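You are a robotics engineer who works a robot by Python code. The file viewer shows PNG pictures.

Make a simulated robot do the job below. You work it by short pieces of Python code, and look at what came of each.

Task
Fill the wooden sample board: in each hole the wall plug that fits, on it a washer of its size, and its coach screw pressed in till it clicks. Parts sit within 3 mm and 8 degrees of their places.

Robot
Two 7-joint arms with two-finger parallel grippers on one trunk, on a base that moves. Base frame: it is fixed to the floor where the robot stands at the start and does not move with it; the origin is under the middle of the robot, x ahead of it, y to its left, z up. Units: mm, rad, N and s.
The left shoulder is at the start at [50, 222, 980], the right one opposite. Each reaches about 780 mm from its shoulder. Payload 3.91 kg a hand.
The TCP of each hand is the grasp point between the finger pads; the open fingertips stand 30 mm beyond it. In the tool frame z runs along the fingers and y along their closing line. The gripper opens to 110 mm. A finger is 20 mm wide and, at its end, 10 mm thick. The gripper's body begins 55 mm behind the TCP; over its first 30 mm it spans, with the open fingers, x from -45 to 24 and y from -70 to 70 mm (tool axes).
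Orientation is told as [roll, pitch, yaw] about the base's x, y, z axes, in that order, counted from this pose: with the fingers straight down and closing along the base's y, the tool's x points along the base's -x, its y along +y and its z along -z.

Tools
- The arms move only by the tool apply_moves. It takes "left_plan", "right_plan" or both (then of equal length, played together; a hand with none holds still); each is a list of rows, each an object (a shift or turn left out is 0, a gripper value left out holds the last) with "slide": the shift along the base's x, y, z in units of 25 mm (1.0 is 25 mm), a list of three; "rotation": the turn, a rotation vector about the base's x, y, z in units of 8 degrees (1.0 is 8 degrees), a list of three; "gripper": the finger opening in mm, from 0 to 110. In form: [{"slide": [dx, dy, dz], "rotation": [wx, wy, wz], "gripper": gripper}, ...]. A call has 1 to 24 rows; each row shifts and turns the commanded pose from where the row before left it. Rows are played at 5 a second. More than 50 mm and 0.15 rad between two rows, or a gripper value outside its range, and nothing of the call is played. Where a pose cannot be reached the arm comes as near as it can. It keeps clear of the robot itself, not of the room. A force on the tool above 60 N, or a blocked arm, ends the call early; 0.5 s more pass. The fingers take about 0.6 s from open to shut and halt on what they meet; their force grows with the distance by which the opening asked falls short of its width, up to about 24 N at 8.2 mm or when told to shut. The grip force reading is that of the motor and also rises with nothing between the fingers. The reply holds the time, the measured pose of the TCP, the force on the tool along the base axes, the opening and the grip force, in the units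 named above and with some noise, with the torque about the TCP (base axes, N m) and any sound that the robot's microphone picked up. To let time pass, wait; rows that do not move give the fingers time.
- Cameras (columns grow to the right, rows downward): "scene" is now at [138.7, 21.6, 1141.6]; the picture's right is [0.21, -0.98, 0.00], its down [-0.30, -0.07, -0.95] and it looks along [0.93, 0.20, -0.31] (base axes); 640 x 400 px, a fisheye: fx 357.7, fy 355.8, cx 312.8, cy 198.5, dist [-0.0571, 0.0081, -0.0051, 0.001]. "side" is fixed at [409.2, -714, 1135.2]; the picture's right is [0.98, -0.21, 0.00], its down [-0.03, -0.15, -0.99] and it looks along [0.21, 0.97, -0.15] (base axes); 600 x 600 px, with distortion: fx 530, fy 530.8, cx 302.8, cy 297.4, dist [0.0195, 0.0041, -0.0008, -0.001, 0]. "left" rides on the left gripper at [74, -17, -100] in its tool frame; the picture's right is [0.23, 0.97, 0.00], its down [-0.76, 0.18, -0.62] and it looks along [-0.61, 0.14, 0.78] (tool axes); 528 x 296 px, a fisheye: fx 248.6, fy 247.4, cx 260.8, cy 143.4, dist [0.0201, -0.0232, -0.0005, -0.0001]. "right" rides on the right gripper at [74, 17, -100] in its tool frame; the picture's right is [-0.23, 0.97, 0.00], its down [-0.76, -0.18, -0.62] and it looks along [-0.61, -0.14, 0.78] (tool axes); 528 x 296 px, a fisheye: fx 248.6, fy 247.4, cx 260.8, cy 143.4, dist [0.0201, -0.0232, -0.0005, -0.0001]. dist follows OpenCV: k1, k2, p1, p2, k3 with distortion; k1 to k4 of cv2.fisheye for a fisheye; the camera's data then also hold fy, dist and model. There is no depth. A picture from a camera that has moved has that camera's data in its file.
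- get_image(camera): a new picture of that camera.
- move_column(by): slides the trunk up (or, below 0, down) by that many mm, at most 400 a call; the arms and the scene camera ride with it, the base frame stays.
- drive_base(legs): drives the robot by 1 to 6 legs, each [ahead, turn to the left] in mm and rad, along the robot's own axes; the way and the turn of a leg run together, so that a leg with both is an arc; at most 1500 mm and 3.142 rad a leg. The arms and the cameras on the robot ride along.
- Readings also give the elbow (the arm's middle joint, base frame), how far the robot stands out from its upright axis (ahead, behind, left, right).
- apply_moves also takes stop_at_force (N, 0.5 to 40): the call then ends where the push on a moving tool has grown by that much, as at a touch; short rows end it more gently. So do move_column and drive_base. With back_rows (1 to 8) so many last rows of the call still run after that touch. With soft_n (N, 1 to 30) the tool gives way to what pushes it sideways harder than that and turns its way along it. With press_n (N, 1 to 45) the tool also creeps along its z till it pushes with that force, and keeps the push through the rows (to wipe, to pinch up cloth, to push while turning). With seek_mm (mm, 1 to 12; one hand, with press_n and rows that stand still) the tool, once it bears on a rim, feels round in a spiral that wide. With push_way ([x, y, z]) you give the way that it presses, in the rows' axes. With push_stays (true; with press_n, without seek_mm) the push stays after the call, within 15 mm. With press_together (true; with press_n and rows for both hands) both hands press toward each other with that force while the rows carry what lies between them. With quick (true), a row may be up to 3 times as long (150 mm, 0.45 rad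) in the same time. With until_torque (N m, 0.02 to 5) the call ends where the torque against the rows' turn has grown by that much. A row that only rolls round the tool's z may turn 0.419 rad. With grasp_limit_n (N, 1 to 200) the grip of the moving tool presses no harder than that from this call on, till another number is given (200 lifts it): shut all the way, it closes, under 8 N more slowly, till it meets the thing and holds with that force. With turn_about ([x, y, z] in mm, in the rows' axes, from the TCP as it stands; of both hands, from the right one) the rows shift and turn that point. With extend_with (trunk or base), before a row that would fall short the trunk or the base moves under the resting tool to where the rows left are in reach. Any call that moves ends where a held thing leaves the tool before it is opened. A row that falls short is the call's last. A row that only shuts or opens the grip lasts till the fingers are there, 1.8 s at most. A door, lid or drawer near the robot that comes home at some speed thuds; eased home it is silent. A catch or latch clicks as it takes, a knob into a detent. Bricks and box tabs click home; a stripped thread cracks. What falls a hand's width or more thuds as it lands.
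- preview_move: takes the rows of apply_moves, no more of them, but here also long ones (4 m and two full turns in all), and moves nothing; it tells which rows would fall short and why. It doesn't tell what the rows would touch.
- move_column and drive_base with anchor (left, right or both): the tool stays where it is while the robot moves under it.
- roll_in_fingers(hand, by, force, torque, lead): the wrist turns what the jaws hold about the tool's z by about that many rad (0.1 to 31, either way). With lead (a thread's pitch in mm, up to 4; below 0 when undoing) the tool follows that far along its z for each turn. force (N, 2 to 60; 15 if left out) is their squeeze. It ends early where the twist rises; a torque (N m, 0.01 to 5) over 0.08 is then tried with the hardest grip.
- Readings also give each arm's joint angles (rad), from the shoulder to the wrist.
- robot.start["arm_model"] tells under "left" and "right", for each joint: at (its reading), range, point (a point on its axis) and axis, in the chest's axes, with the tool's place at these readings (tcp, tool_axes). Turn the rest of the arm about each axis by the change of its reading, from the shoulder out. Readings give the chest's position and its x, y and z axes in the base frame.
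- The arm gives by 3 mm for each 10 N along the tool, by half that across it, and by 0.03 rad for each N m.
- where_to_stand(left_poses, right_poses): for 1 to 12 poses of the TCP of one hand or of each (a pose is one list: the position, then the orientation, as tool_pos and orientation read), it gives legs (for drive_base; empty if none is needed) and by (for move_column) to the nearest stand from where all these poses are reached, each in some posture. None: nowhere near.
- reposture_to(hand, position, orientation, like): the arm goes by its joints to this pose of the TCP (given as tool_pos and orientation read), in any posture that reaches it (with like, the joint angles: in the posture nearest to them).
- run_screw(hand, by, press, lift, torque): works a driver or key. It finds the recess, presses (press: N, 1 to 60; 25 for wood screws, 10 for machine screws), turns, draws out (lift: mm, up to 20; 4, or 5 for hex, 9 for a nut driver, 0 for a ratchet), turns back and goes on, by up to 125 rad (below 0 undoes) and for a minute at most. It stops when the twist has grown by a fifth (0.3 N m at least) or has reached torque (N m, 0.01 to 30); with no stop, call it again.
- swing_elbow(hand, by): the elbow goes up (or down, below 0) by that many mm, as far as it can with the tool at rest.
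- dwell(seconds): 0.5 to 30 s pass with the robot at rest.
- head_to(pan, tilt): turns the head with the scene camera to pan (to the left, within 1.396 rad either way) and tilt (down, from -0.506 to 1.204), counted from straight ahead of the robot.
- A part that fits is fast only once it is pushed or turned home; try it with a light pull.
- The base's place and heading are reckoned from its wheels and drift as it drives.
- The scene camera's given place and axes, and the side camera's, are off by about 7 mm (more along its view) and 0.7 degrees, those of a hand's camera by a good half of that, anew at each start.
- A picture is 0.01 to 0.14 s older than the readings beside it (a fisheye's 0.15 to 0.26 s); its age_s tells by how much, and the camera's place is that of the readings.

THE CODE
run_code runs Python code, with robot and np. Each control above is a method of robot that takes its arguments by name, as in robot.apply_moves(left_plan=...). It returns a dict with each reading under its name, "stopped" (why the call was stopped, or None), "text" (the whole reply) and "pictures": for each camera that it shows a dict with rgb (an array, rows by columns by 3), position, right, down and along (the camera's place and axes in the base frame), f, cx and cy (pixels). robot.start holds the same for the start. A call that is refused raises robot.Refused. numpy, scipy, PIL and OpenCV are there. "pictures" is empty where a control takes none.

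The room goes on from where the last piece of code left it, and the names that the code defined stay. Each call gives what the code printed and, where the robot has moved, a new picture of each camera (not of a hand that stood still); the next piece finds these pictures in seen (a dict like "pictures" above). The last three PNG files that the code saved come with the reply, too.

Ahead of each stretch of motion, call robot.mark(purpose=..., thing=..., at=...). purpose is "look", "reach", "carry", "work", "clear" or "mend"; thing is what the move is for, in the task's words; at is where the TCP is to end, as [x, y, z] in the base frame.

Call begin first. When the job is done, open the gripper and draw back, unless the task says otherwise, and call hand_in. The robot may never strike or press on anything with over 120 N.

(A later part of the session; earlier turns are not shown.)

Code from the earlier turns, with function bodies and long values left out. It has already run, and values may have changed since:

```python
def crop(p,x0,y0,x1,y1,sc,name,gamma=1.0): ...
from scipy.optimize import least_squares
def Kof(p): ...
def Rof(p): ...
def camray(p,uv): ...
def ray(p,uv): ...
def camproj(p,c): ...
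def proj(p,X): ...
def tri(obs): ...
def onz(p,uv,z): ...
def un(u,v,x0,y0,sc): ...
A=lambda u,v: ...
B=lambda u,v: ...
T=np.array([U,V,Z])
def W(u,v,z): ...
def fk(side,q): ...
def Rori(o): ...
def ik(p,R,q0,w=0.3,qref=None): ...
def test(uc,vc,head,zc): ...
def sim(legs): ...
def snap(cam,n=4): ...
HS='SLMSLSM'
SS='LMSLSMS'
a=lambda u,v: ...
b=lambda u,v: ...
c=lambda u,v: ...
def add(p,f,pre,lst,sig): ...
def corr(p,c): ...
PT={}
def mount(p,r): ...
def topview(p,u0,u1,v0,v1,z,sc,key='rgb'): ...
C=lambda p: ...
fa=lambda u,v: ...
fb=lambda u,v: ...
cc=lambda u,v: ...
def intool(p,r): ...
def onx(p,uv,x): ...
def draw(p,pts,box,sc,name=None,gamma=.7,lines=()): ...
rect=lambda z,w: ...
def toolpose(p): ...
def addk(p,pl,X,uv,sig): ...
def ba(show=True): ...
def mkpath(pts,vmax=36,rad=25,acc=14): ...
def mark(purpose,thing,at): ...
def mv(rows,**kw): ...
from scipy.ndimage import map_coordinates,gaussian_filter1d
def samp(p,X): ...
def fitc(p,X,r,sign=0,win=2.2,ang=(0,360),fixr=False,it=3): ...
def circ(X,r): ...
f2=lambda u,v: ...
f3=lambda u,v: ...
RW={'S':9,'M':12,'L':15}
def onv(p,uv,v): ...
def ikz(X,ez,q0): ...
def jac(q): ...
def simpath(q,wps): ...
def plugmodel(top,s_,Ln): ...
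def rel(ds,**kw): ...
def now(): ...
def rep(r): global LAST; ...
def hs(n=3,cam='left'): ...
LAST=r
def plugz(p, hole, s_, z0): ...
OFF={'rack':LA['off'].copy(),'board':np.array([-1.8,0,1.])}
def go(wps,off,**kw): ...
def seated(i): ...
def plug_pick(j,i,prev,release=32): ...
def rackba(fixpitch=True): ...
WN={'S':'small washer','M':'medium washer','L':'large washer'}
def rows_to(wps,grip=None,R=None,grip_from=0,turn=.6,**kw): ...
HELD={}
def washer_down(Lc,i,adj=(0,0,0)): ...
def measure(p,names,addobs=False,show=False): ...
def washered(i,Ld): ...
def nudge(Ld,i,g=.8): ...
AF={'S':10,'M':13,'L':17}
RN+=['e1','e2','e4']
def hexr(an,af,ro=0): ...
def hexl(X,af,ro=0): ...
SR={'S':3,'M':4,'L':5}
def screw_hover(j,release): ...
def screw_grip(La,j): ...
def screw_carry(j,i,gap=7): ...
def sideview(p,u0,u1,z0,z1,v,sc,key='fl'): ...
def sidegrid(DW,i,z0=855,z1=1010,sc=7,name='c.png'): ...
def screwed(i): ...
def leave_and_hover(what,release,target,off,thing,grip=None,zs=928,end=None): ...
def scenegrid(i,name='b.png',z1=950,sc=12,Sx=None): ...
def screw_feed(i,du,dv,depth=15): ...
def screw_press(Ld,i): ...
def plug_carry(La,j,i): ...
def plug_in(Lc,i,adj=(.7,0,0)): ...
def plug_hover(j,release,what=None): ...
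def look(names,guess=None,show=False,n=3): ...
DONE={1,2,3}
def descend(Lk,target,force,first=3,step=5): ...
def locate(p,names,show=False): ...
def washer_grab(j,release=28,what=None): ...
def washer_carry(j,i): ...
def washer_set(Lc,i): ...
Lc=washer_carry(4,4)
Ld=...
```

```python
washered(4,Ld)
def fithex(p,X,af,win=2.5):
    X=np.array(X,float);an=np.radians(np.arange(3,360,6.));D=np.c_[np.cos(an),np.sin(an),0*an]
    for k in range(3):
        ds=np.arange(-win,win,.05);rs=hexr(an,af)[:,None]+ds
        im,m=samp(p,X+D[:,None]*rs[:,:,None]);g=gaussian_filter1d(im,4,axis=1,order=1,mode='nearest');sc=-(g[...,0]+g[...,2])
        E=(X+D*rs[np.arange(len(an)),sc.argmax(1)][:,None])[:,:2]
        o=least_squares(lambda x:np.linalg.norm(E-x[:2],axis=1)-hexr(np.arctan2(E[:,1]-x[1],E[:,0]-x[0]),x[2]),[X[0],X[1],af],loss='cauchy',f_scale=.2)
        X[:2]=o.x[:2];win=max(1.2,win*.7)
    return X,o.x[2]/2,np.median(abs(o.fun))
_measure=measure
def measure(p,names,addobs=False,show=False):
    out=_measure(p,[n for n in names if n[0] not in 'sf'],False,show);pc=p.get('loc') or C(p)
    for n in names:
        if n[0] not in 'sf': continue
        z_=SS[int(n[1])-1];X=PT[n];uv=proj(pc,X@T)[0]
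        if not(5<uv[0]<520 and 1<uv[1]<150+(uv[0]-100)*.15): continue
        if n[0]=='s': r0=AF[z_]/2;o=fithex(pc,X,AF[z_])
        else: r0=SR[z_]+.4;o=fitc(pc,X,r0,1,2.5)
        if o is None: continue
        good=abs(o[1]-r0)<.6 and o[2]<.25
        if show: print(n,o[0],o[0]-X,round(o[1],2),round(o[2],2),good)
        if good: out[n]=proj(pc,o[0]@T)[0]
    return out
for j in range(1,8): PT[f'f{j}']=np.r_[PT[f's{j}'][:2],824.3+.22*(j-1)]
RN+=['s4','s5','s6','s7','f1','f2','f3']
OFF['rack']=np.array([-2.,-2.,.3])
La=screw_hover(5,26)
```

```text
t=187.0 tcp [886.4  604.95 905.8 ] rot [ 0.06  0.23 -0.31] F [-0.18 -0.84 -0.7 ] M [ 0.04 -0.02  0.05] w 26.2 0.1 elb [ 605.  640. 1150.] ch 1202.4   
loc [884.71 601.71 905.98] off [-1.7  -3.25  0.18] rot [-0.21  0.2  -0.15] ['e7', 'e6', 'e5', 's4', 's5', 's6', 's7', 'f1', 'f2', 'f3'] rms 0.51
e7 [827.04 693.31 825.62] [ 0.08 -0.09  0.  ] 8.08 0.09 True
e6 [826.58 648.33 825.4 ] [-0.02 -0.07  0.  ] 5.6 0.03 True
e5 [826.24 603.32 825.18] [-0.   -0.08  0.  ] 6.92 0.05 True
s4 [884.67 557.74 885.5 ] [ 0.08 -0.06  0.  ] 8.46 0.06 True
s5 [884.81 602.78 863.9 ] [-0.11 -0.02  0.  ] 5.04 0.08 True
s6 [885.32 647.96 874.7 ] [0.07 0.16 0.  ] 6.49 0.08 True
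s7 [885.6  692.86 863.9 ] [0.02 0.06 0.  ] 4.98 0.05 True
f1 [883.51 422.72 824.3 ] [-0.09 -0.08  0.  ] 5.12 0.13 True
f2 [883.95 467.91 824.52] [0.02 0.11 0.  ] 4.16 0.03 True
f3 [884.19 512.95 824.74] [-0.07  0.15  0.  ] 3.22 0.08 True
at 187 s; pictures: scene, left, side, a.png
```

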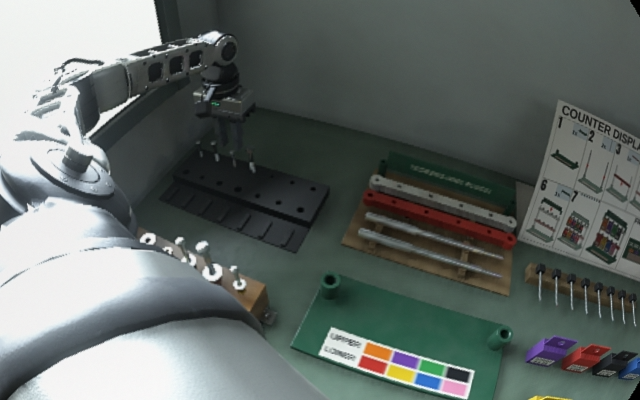

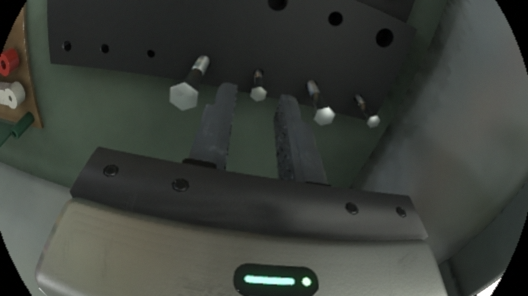

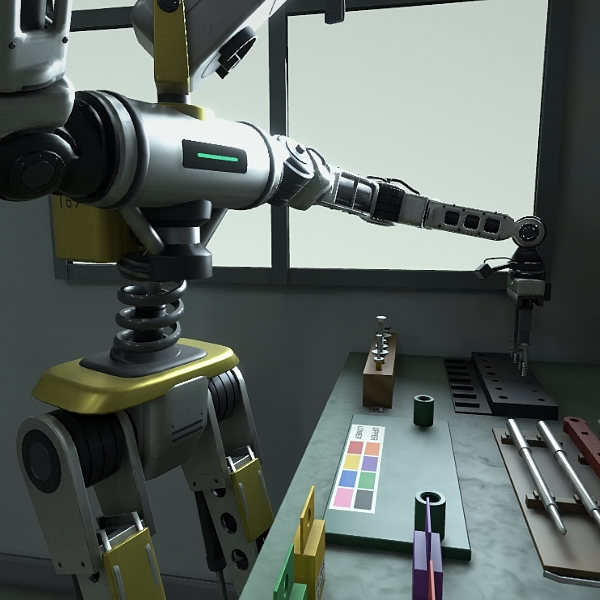

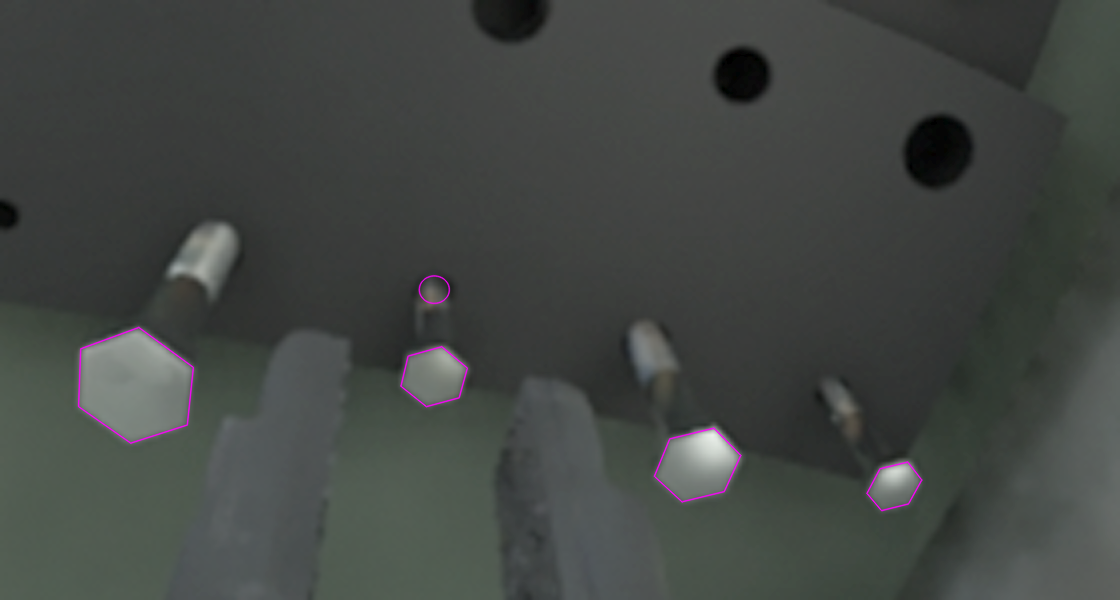

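```python
def screw_take(La,j,i,gap=4):
    RN.remove(f's{j}');screw_grip(La,j);Lc=screw_carry(j,i,gap);RN.append(f'f{j}')
    z_=HS[i-1];o=fitc(Lc['loc'],PT[f'x{i}'],RW[z_],0,ang=(30,330));o2=fitc(Lc['loc'],o[0],SR[z_]+.2,0,1.3,ang=(80,280),fixr=True)
    print('washer',o[0]-PT[f'x{i}'],o[1:],'hole',o2[0]-PT[f'x{i}'],o2[2],'| x-q',PT[f'x{i}']-PT[f'q{i}'],'head-q',Lc['t']+HELD['c']-PT[f'q{i}'])
    P8=hs(8);crop(P8,236,40,278,100,14,'b.png',.8)
    DW=hs(6,'side');sidegrid(DW,i,z0=865,z1=985,sc=7)
    return Lc
OFF['board']=np.array([-1.,.6,-.6])
Lc=screw_take(La,5,4,3)
```

```text
t=188.5 tcp [887.03 605.01 885.9 ] rot [-0.11  0.11 -0.31] F [ 0.19 -0.68  1.1 ] M [-0.01  0.01  0.  ] w 10.3 23.9 elb [ 609.  639. 1143.] ch 1202.4   
loc [884.85 603.52 885.66] off [-2.18 -1.49 -0.24] rot [-0.03  0.   -0.21] ['e7', 'e6', 'e5', 's4', 's6', 's7', 'f1', 'f2', 'f3'] rms 0.45
held [  0.07  -0.72 -21.76]
t=191.4 tcp [613.91 563.8  969.1 ] rot [-0.06 -0.23  0.21] F [0.18 0.08 0.1 ] M [0. 0. 0.] w 10.3 23.4 elb [ 418.  650. 1358.] ch 1202.8   
loc [613.67 565.12 968.5 ] off [-0.24  1.32 -0.6 ] rot [-0.16 -0.26  0.4 ] ['x1', 'x2', 'x3', 'x5', 'x6', 'x7'] rms 1.7
x1 [613.19 427.34 882.  ] [ 0.39 -0.46  0.  ] 8.26 0.18 False
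x2 [612.32 474.38 882.  ] [-0.38  1.08  0.  ] 14.77 0.22 True
x3 [612.8  518.96 882.  ] [-0.1   0.06  0.  ] 11.81 0.15 True
x5 [614.4  608.72 882.  ] [-0.02 -0.23  0.  ] 14.79 0.12 True
x6 [614.09 652.3  882.  ] [ 0.04 -0.1   0.  ] 9.02 0.15 True
x7 [614.38 698.6  882.  ] [0.13 0.32 0.  ] 11.86 0.12 True
err [ 0.83  0.93 64.74]
washer [-1.17 -0.27  0.  ] (np.float64(8.894637500300528), np.float64(0.113279636290466)) hole [ 0.08 -0.23  0.  ] 0.2960737402281475 | x-q [-0.94  0.79  3.  ] head-q [-0.11  1.72 67.74]
at 191 s; pictures: scene, left, side, a.png, b.png, c.png
```

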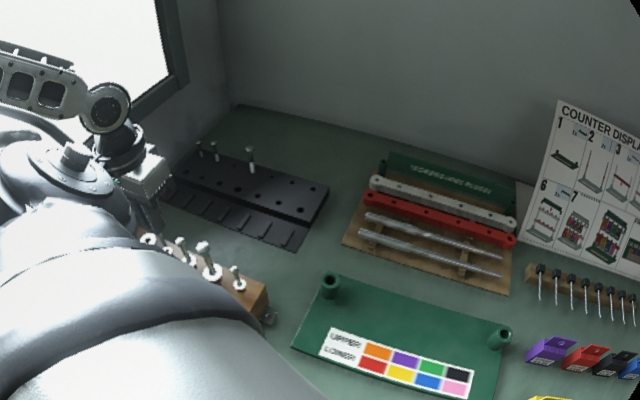

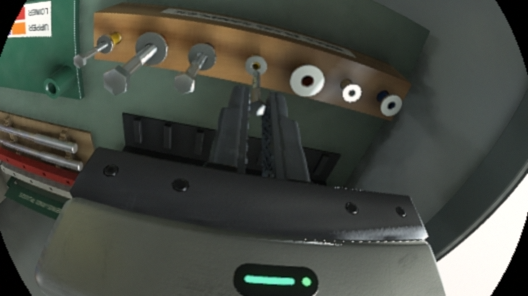

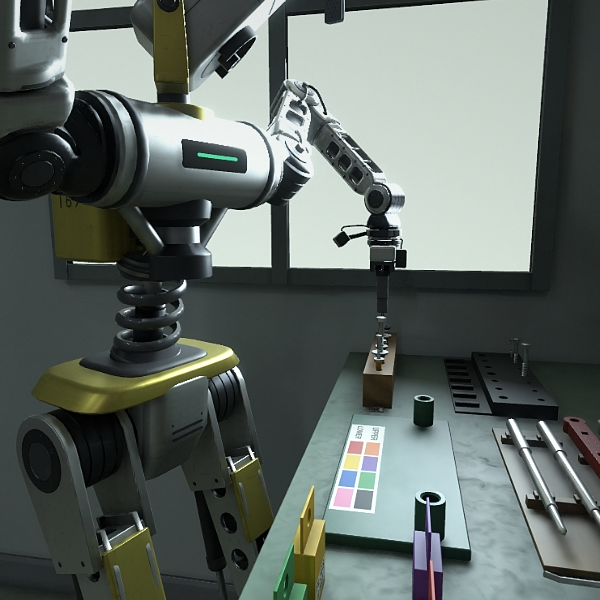

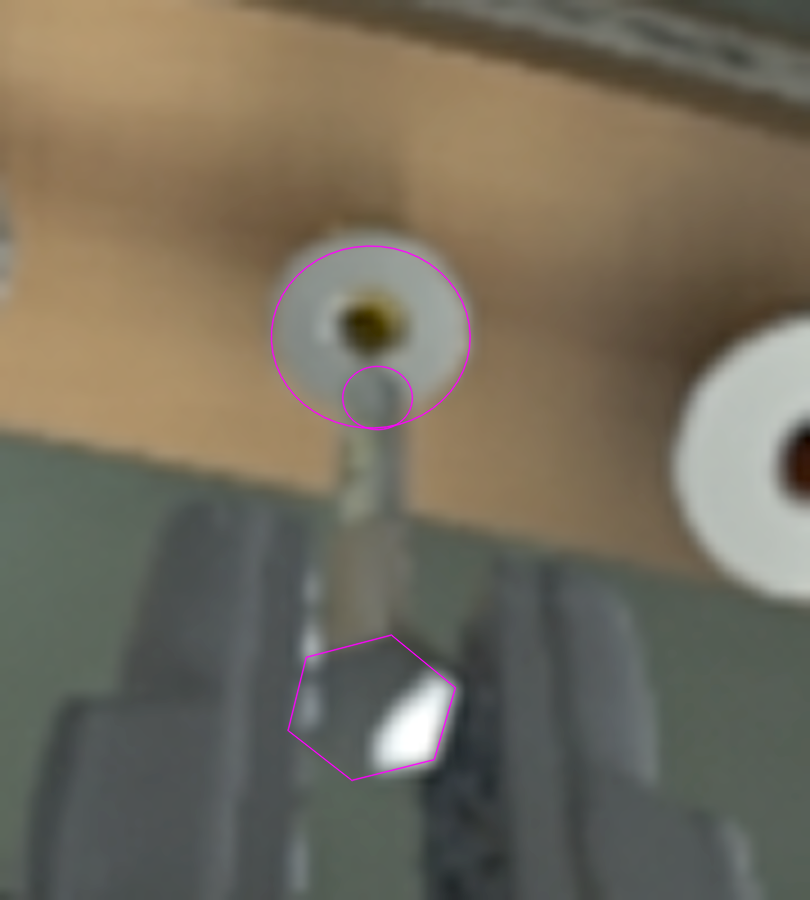

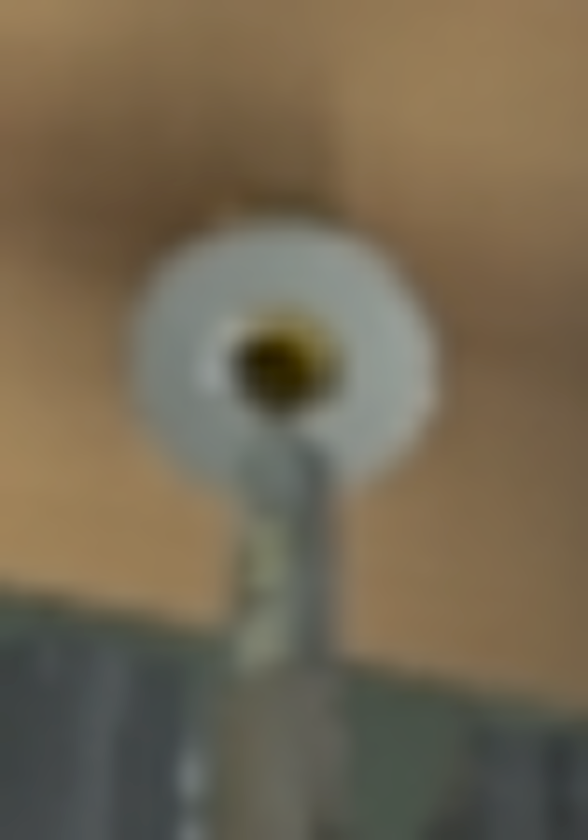

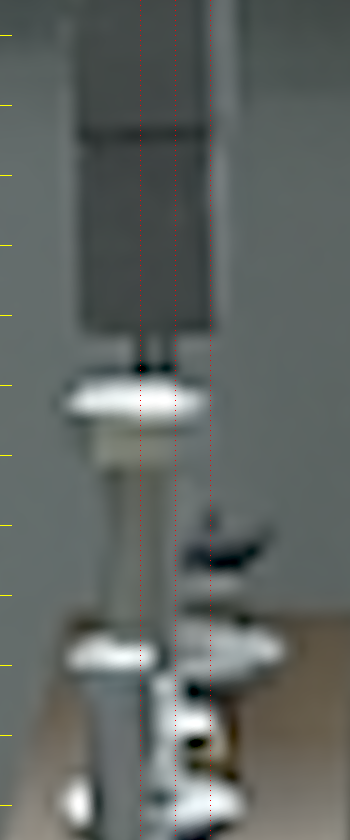

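```python
PT['x2'][:2]=[612.4,474.0];PT['x7'][1]=698.5;PT['x5'][1]=608.8;PT['x1'][:2]=[613.1,427.4]
Ld=screw_feed(4,1.4,-.9,depth=13.5)
DW=hs(6,'side');sidegrid(DW,4,z0=865,z1=985,sc=7);
```

```text
t=193.0 tcp [615.23 562.52 954.8 ] rot [ 0.06 -0.23  0.21] F [-0.29  0.42  1.7 ] M [0.03 0.   0.04] w 10.3 24.4 elb [ 431.  656. 1348.] ch 1202.9   
loc [612.52 564.   955.38] off [-2.71  1.48  0.58] rot [-0.06 -0.22  0.44] ['x1', 'x2', 'x3', 'x5', 'x6', 'x7'] rms 0.68
head [-1.33  0.4  72.62]
at 193 s; pictures: scene, left, side, a.png, c.png
```

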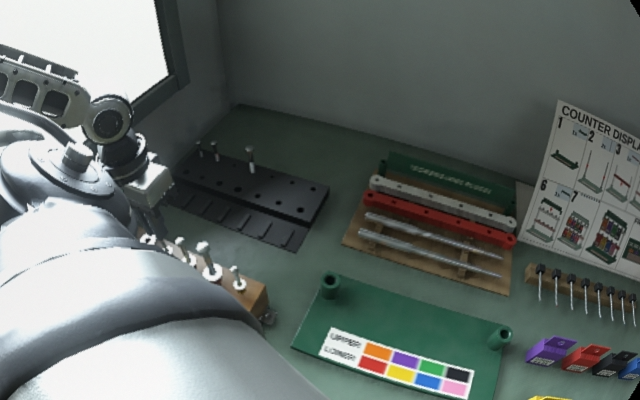

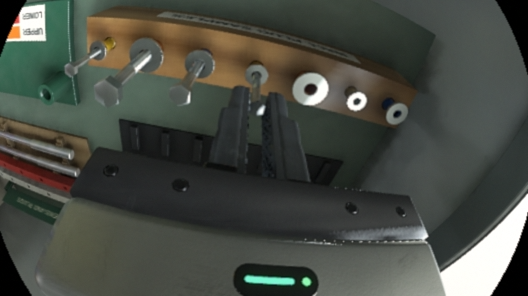

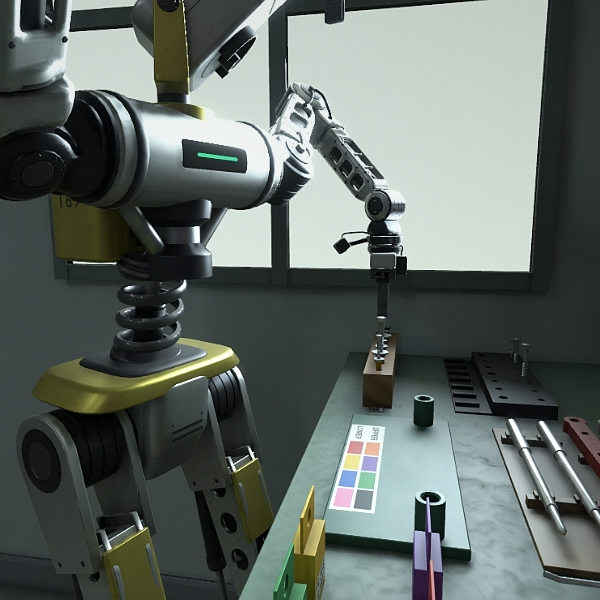

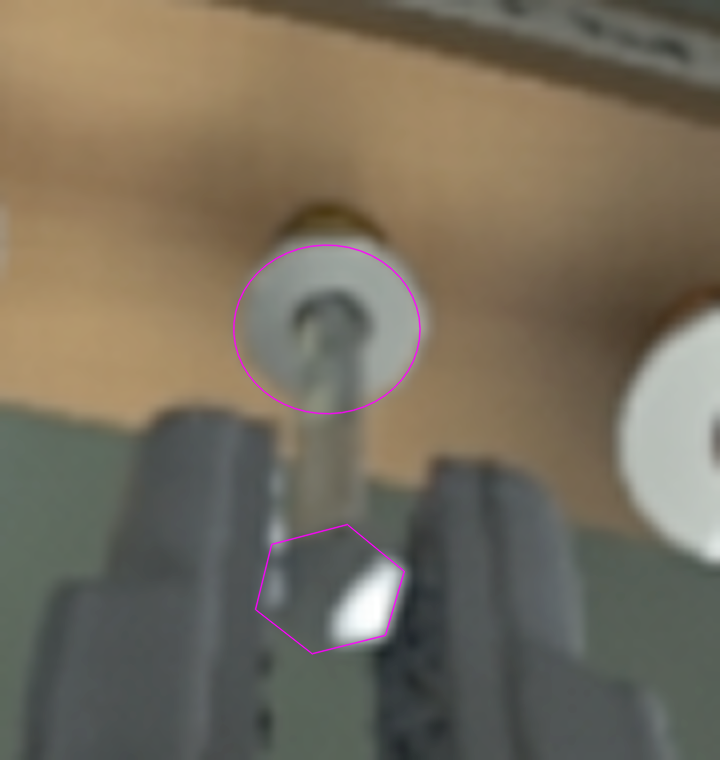

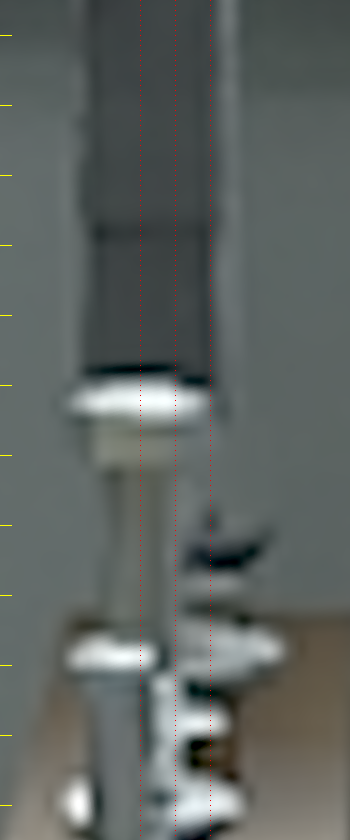

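```python
Le=screw_press(Ld,4)
assert LAST.get('heard')=='snap'
screwed(4);DONE.add(4)
La=screw_hover(7,23)
OFF['board']=np.array([-1.3,-.8,-.5])
Lc=screw_take(La,7,6,3)
```

```text
t=194.9 tcp [618.87 561.93 943.4 ] rot [ 0.06 -0.11  0.21] F [-0.17 -0.62  0.2 ] M [-0.01  0.02  0.01] w 10.3 23.9 elb [ 440.  658. 1338.] ch 1202.5 STOP: stopped in row 7 (left hand): the force on the tool changed by as much as was asked; the commanded pose now li {'heard': 'snap'}
loc [614.75 562.88 943.29] off [-4.12  0.96 -0.11] rot [-0.11 -0.05  0.36] ['x1', 'x2', 'x3', 'x5', 'x6', 'x7'] rms 0.81
head [ 0.9  -0.72 60.53] HEARD snap
t=198.2 tcp [884.72 696.53 905.8 ] rot [ 0.06 -0.   -0.02] F [0.05 0.13 0.2 ] M [ 0.02 -0.02  0.03] w 23.1 0.1 elb [ 610.  640. 1158.] ch 1202.8   
loc [882.25 692.51 906.04] off [-2.47 -4.02  0.24] rot [-0.2  -0.1   0.32] ['e7', 's4', 's6', 's7', 'f1', 'f2', 'f3', 'f5'] rms 0.62
e7 [826.98 693.25 825.62] [ 0.02 -0.15  0.  ] 8.26 0.08 True
s4 [884.57 557.74 885.5 ] [-0.02 -0.06  0.  ] 8.51 0.09 True
s6 [885.31 647.82 874.7 ] [0.06 0.02 0.  ] 6.59 0.07 True
s7 [885.64 692.85 863.9 ] [0.06 0.05 0.  ] 5.02 0.09 True
f1 [883.55 422.78 824.3 ] [-0.05 -0.02  0.  ] 4.99 0.16 True
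f2 [884.04 467.96 824.52] [0.11 0.16 0.  ] 3.97 0.14 True
f3 [884.11 512.68 824.74] [-0.15 -0.12  0.  ] 3.29 0.12 True
f5 [884.83 602.99 825.18] [-0.09  0.19  0.  ] 3.29 0.13 True
t=199.8 tcp [888.73 697.85 887.2 ] rot [ 0.06 -0.   -0.48] F [0.05 0.13 0.4 ] M [ 0.01 -0.03 -0.01] w 10.1 24.4 elb [ 614.  638. 1147.] ch 1202.7   
loc [885.78 693.45 887.33] off [-2.95 -4.4   0.13] rot [ 0.   -0.22 -0.22] ['e7', 's4', 's6', 'f2', 'f3', 'f5'] rms 0.55
held [ -0.2   -0.65 -23.43]
t=202.7 tcp [615.29 652.13 970.  ] rot [0.11 0.11 0.09] F [-0.35  1.05  0.  ] M [ 0.02 -0.   -0.02] w 10.1 24.5 elb [ 395.  649. 1344.] ch 1203.1   
loc [613.96 651.27 970.16] off [-1.33 -0.85  0.16] rot [-0.09  0.07  0.23] ['x3', 'x4', 'x5', 'x7'] rms 1.02
x3 [612.81 518.89 882.  ] [-0.09 -0.01  0.  ] 12.02 0.23 True
x4 [613.94 563.58 882.  ] [0.32 0.28 0.  ] 8.96 0.16 True
x5 [614.15 608.47 882.  ] [-0.27 -0.33  0.  ] 14.87 0.12 True
x7 [614.32 698.56 882.  ] [0.07 0.06 0.  ] 11.86 0.08 True
err [-0.29 -1.43 64.72]
washer [-0.14 -0.43  0.  ] (np.float64(8.850562820893026), np.float64(0.10319748271336415)) hole [-0.11 -0.26  0.  ] 0.09644565677226957 | x-q [-0.45 -0.9   3.  ] head-q [-0.74 -2.33 67.72]
at 203 s; pictures: scene, left, side, a.png, b.png, c.png
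```

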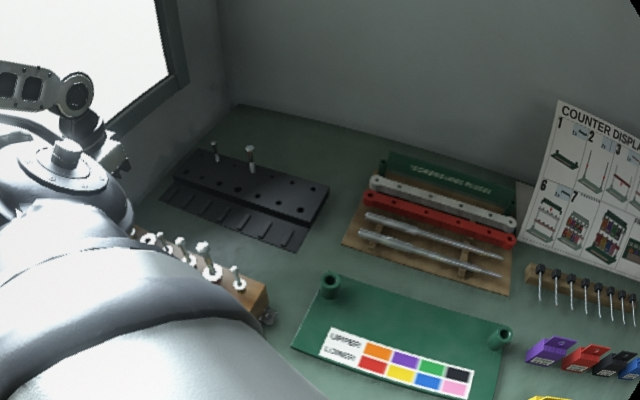

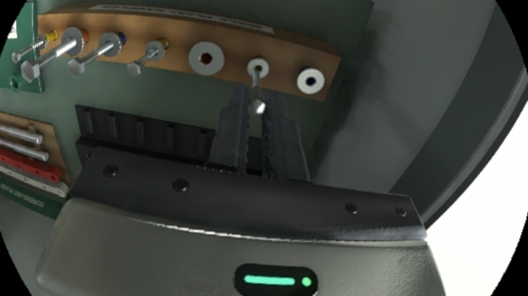

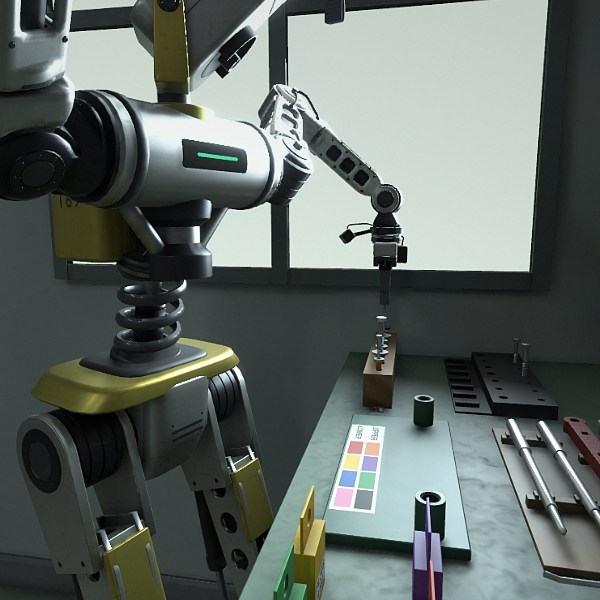

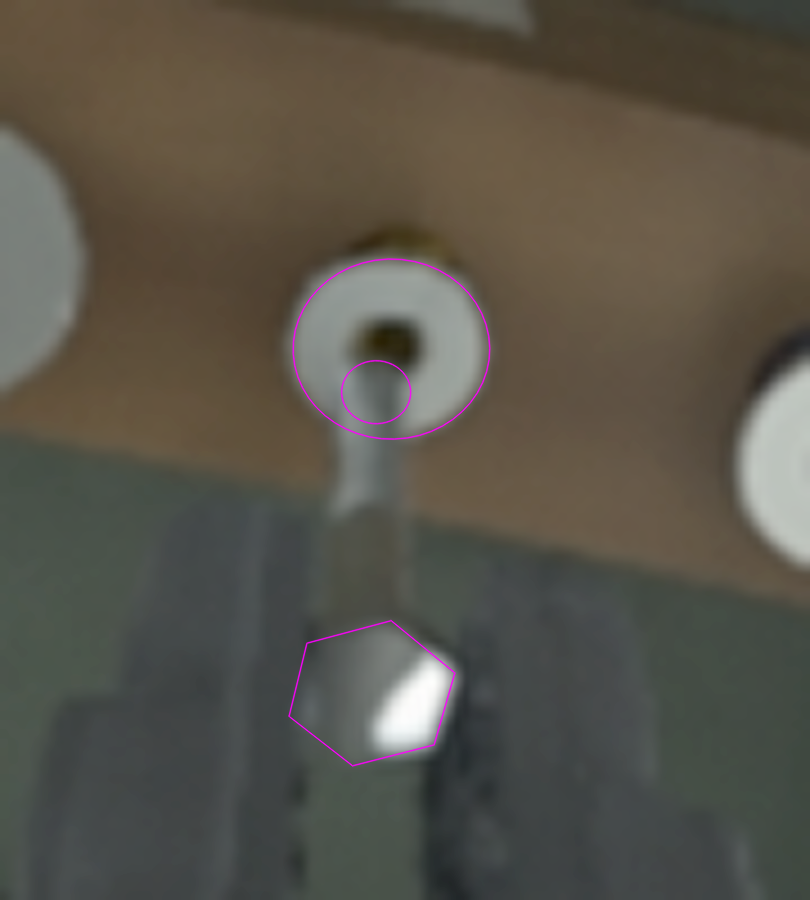

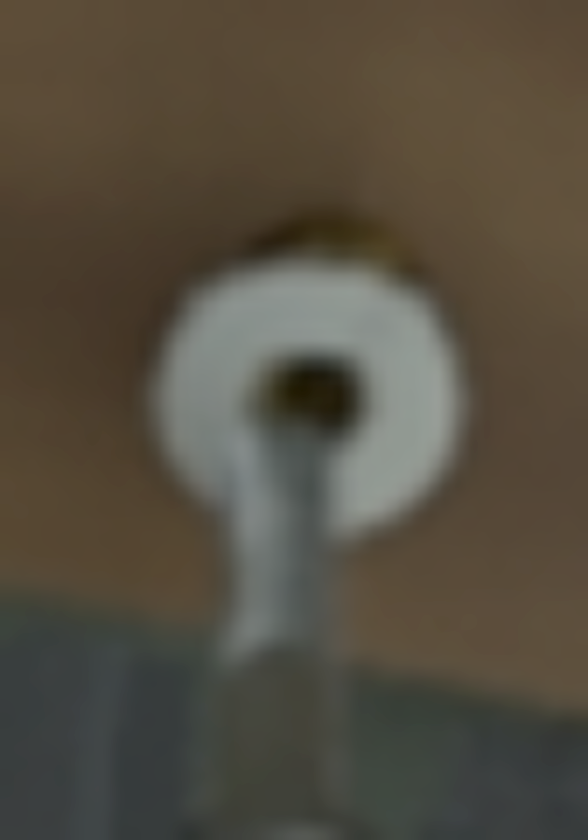

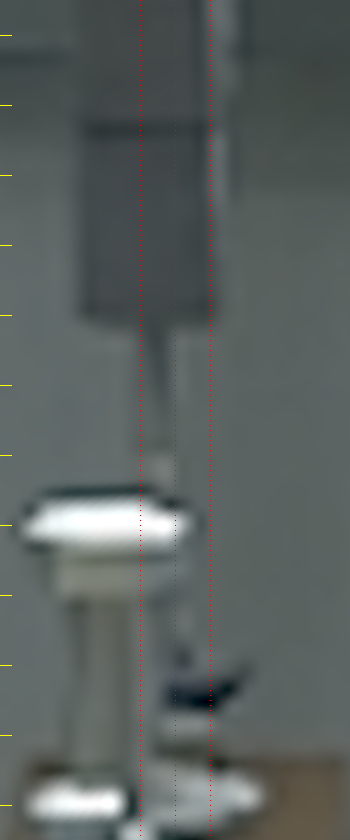

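```python
PT['x4'][:2]=[614.0,563.7]
Ld=screw_feed(6,2.0,1.9,depth=13.5)
if not LAST['stopped']: Le=screw_press(Ld,6)
```

```text
t=204.4 tcp [617.23 654.18 956.6 ] rot [0.11 0.11 0.09] F [ 0.04 -0.09  1.3 ] M [-0.03 -0.    0.  ] w 10.1 24.3 elb [ 407.  657. 1340.] ch 1203.1   
loc [614.47 654.03 956.61] off [-2.76 -0.15  0.01] rot [-0.16  0.16  0.26] ['x3', 'x4', 'x5', 'x7'] rms 0.77
head [-0.23  0.43 72.18]
t=206.3 tcp [618.01 654.63 945.6 ] rot [0.11 0.11 0.09] F [-0.05 -0.13 -0.9 ] M [ 0.01 -0.01 -0.01] w 10.1 23.6 elb [ 412.  659. 1336.] ch 1202.9 STOP: stopped in row 7 (left hand): the force on the tool changed by as much as was asked; the commanded pose now li {'heard': 'snap'}
loc [614.95 654.1  944.96] off [-3.07 -0.53 -0.64] rot [-0.15  0.22  0.18] ['x3', 'x4', 'x5', 'x7'] rms 0.68
head [ 0.25  0.5  60.53] HEARD snap
at 206 s; pictures: scene, left, side, a.png, b.png
```

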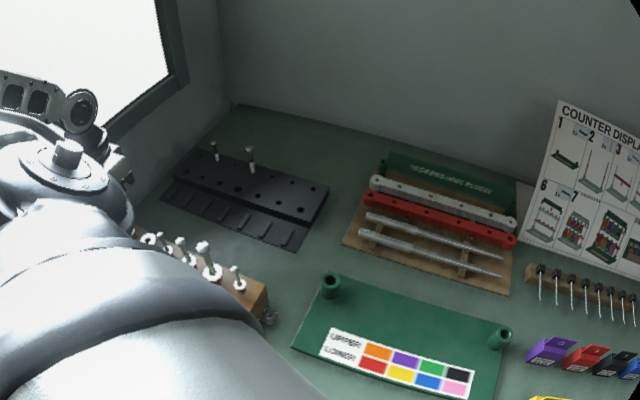

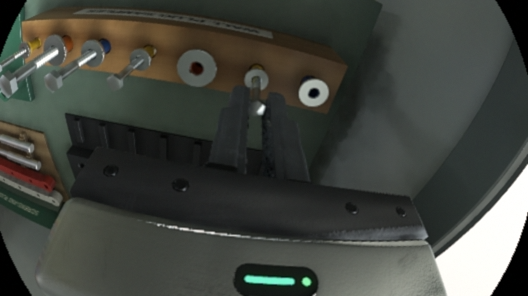

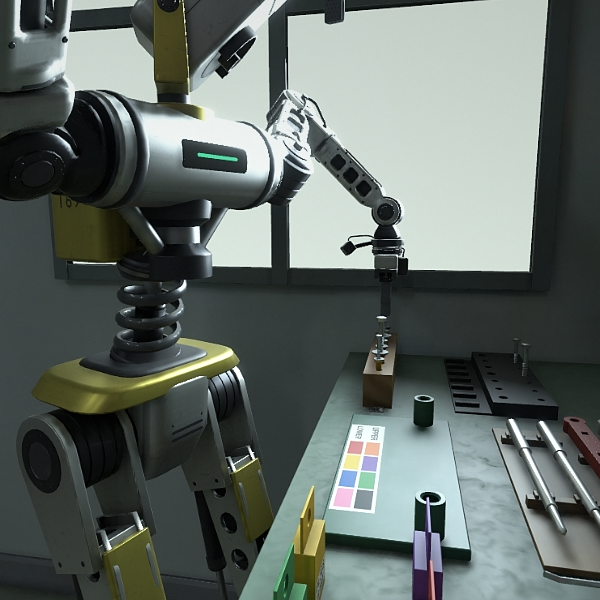

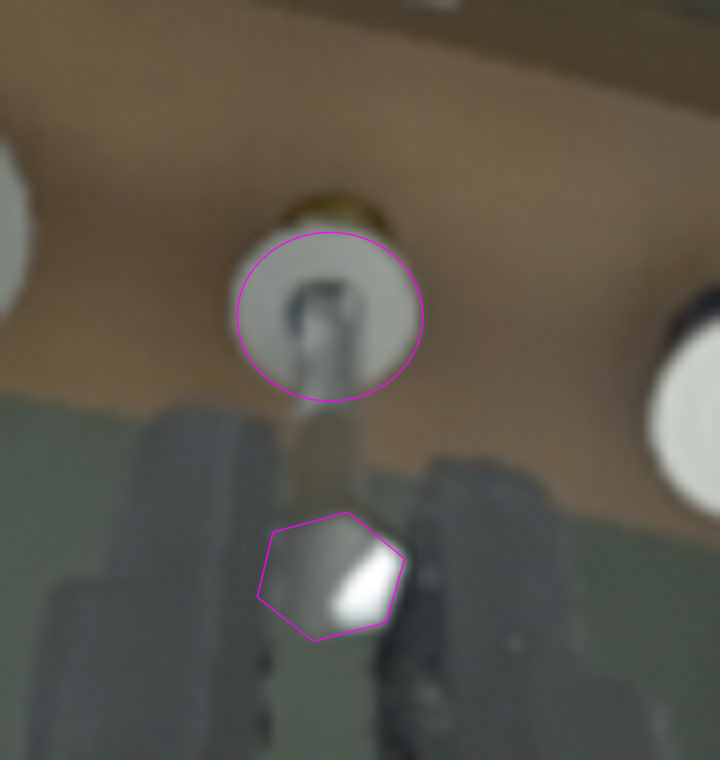

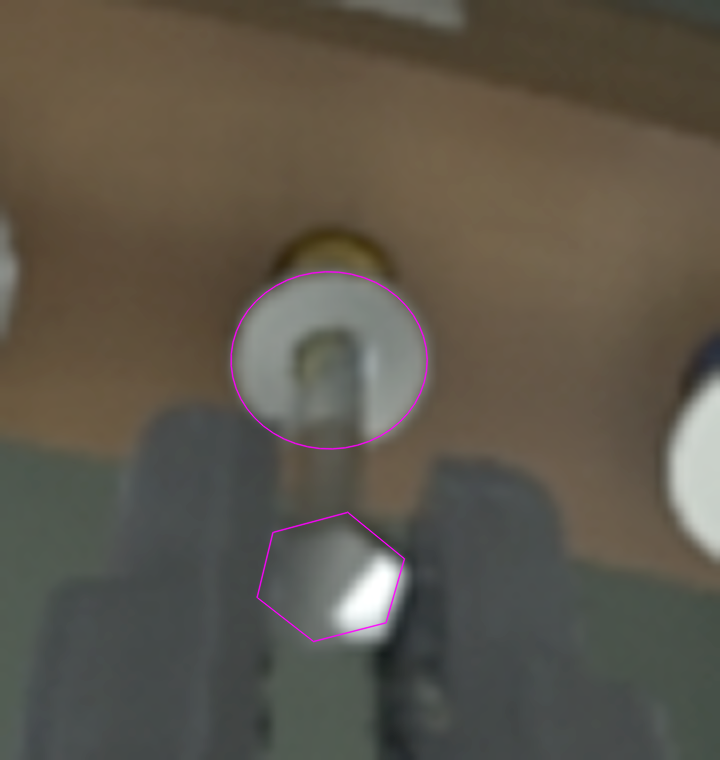

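```python
screwed(6);DONE.add(6)
OFF['rack']=np.array([-2.3,-3.6,.2])
La=screw_hover(6,24)
OFF['board']=np.array([-2.3,-2.,-.2])
Lc=screw_take(La,6,7,3.5)
```

```text
t=209.3 tcp [888.71 650.92 916.6 ] rot [-0.    0.11  0.09] F [0.64 0.28 0.2 ] M [ 0.01 -0.03 -0.01] w 27.3 0.0 elb [ 605.  643. 1163.] ch 1203.1   
loc [883.55 647.84 916.99] off [-5.16 -3.07  0.39] rot [-0.05  0.06  0.31] ['e7', 'e6', 's4', 's6', 'f1', 'f2', 'f3', 'f5', 'f7'] rms 0.5
e7 [826.92 693.2  825.62] [-0.04 -0.2   0.  ] 8.18 0.08 True
e6 [826.64 648.47 825.4 ] [0.04 0.07 0.  ] 5.68 0.03 True
s4 [884.63 557.76 885.5 ] [ 0.04 -0.04  0.  ] 8.53 0.06 True
s6 [885.34 647.85 874.7 ] [0.09 0.05 0.  ] 6.5 0.08 True
f1 [883.55 422.75 824.3 ] [-0.05 -0.05  0.  ] 5.09 0.12 True
f2 [883.84 467.89 824.52] [-0.09  0.09  0.  ] 4.14 0.12 True
f3 [884.28 512.83 824.74] [0.02 0.03 0.  ] 3.37 0.13 True
f5 [884.89 602.8  825.18] [-0.03 -0.    0.  ] 3.49 0.08 True
f7 [885.55 692.82 825.62] [-0.03  0.02  0.  ] 3.29 0.08 True
t=210.7 tcp [890.32 650.97 897.4 ] rot [0.   0.   0.09] F [-0.29 -0.34 -0.3 ] M [-0.01  0.04 -0.01] w 13.8 23.9 elb [ 608.  639. 1156.] ch 1203.1   
loc [886.95 647.76 897.04] off [-3.38 -3.21 -0.36] rot [ 0.   -0.17  0.28] ['e7', 's4', 'f1', 'f2', 'f3', 'f5', 'f7'] rms 0.5
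held [ -1.7    0.04 -22.34]
t=213.6 tcp [615.48 702.18 981.3 ] rot [ 0.06 -0.17  0.09] F [-0.18 -0.84  0.2 ] M [ 0.   -0.01  0.01] w 13.8 23.7 elb [ 379.  658. 1332.] ch 1203.0   
loc [614.43 699.14 979.68] off [-1.05 -3.04 -1.62] rot [ 0.04 -0.16  0.3 ] ['x4', 'x5', 'x6'] rms 0.84
x4 [613.99 563.7  882.  ] [-0.01 -0.    0.  ] 8.95 0.13 True
x5 [614.24 608.58 882.  ] [-0.18 -0.22  0.  ] 14.86 0.12 True
x6 [614.39 653.5  882.  ] [0.19 0.2  0.  ] 8.88 0.08 True
err [-1.51  0.34 75.34]
washer [ 0.12 -0.31  0.  ] (np.float64(11.819165873325495), np.float64(0.09955651427782186)) hole [ 0.06 -0.22  0.  ] 0.14806824400500318 | x-q [-0.54  0.6   3.  ] head-q [-2.06  0.94 78.34]
at 214 s; pictures: scene, left, side, a.png, b.png, c.png
```

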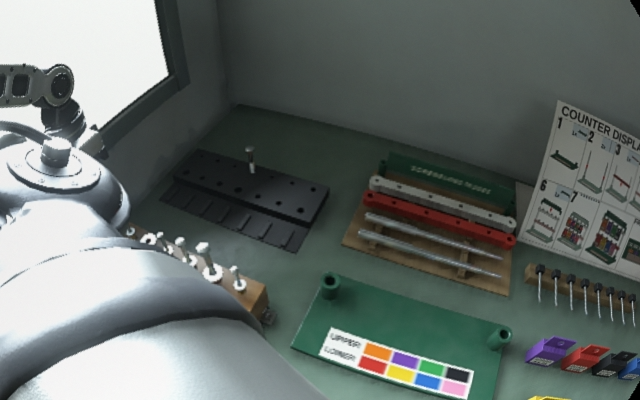

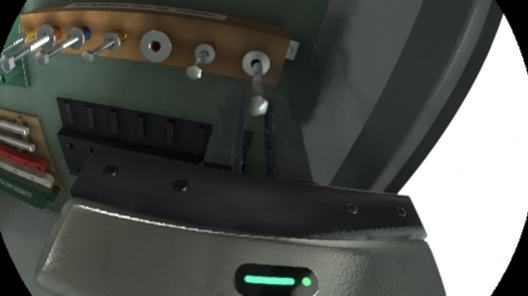

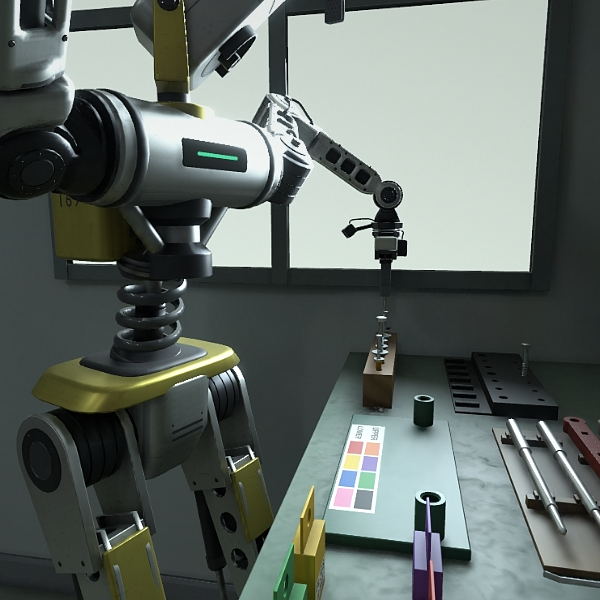

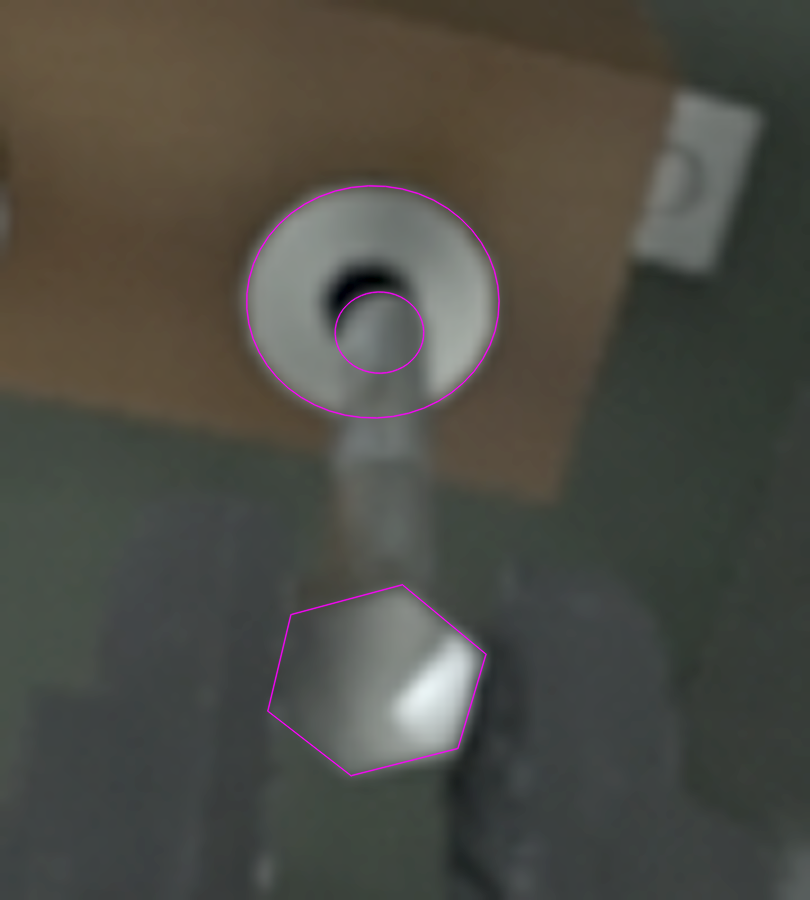

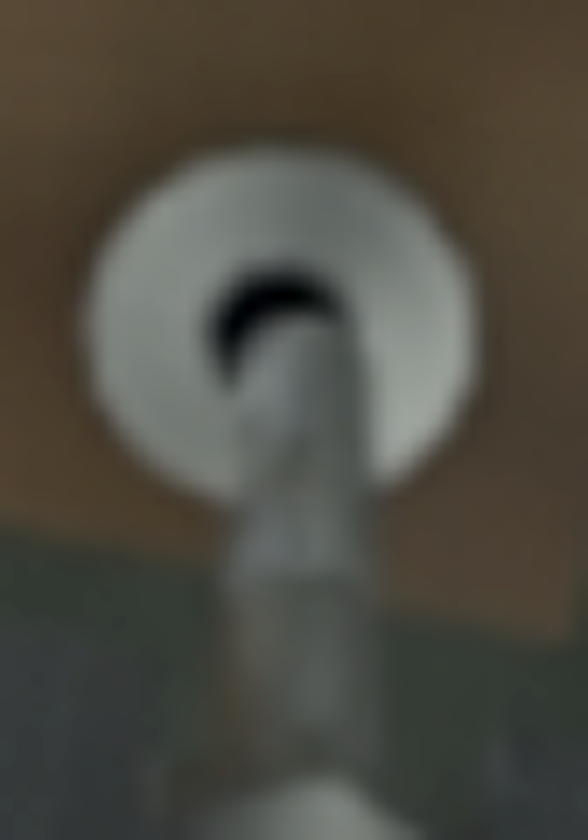

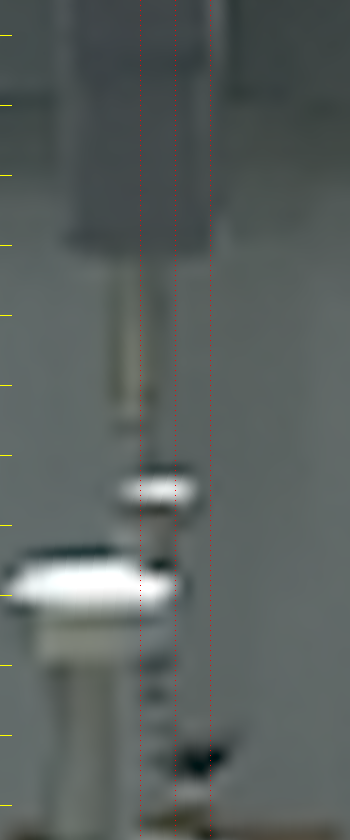

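```python
PT['x6'][:2]=[614.4,653.5];PT['x5'][:2]=[614.25,608.6]
Ld=screw_feed(7,3.6,-1.2,depth=13.5)
if not LAST['stopped']: Le=screw_press(Ld,7)
```

```text
t=215.2 tcp [619.51 699.69 967.3 ] rot [ 0.06 -0.17  0.09] F [0.31 0.03 0.9 ] M [-0.01 -0.02 -0.01] w 13.8 24.2 elb [ 387.  661. 1322.] ch 1203.1   
loc [615.61 697.51 966.08] off [-3.9  -2.18 -1.22] rot [-0.07 -0.11  0.22] ['x4', 'x5', 'x6'] rms 0.58
head [-0.87 -0.69 82.74]
t=216.9 tcp [621.11 699.52 955.4 ] rot [ 0.17 -0.06  0.09] F [-0.39  0.15  1.1 ] M [-0.04  0.02  0.01] w 13.8 23.6 elb [ 396.  665. 1320.] ch 1202.8 STOP: stopped in row 6 (left hand): the force on the tool changed by as much as was asked; the commanded pose now li {'heard': 'snap'}
loc [617.56 698.02 954.99] off [-3.56 -1.49 -0.41] rot [-0.02 -0.04  0.26] ['x4', 'x5', 'x6'] rms 0.71
head [ 1.07 -0.18 71.65] HEARD snap
at 217 s; pictures: scene, left, side, a.png, b.png
```

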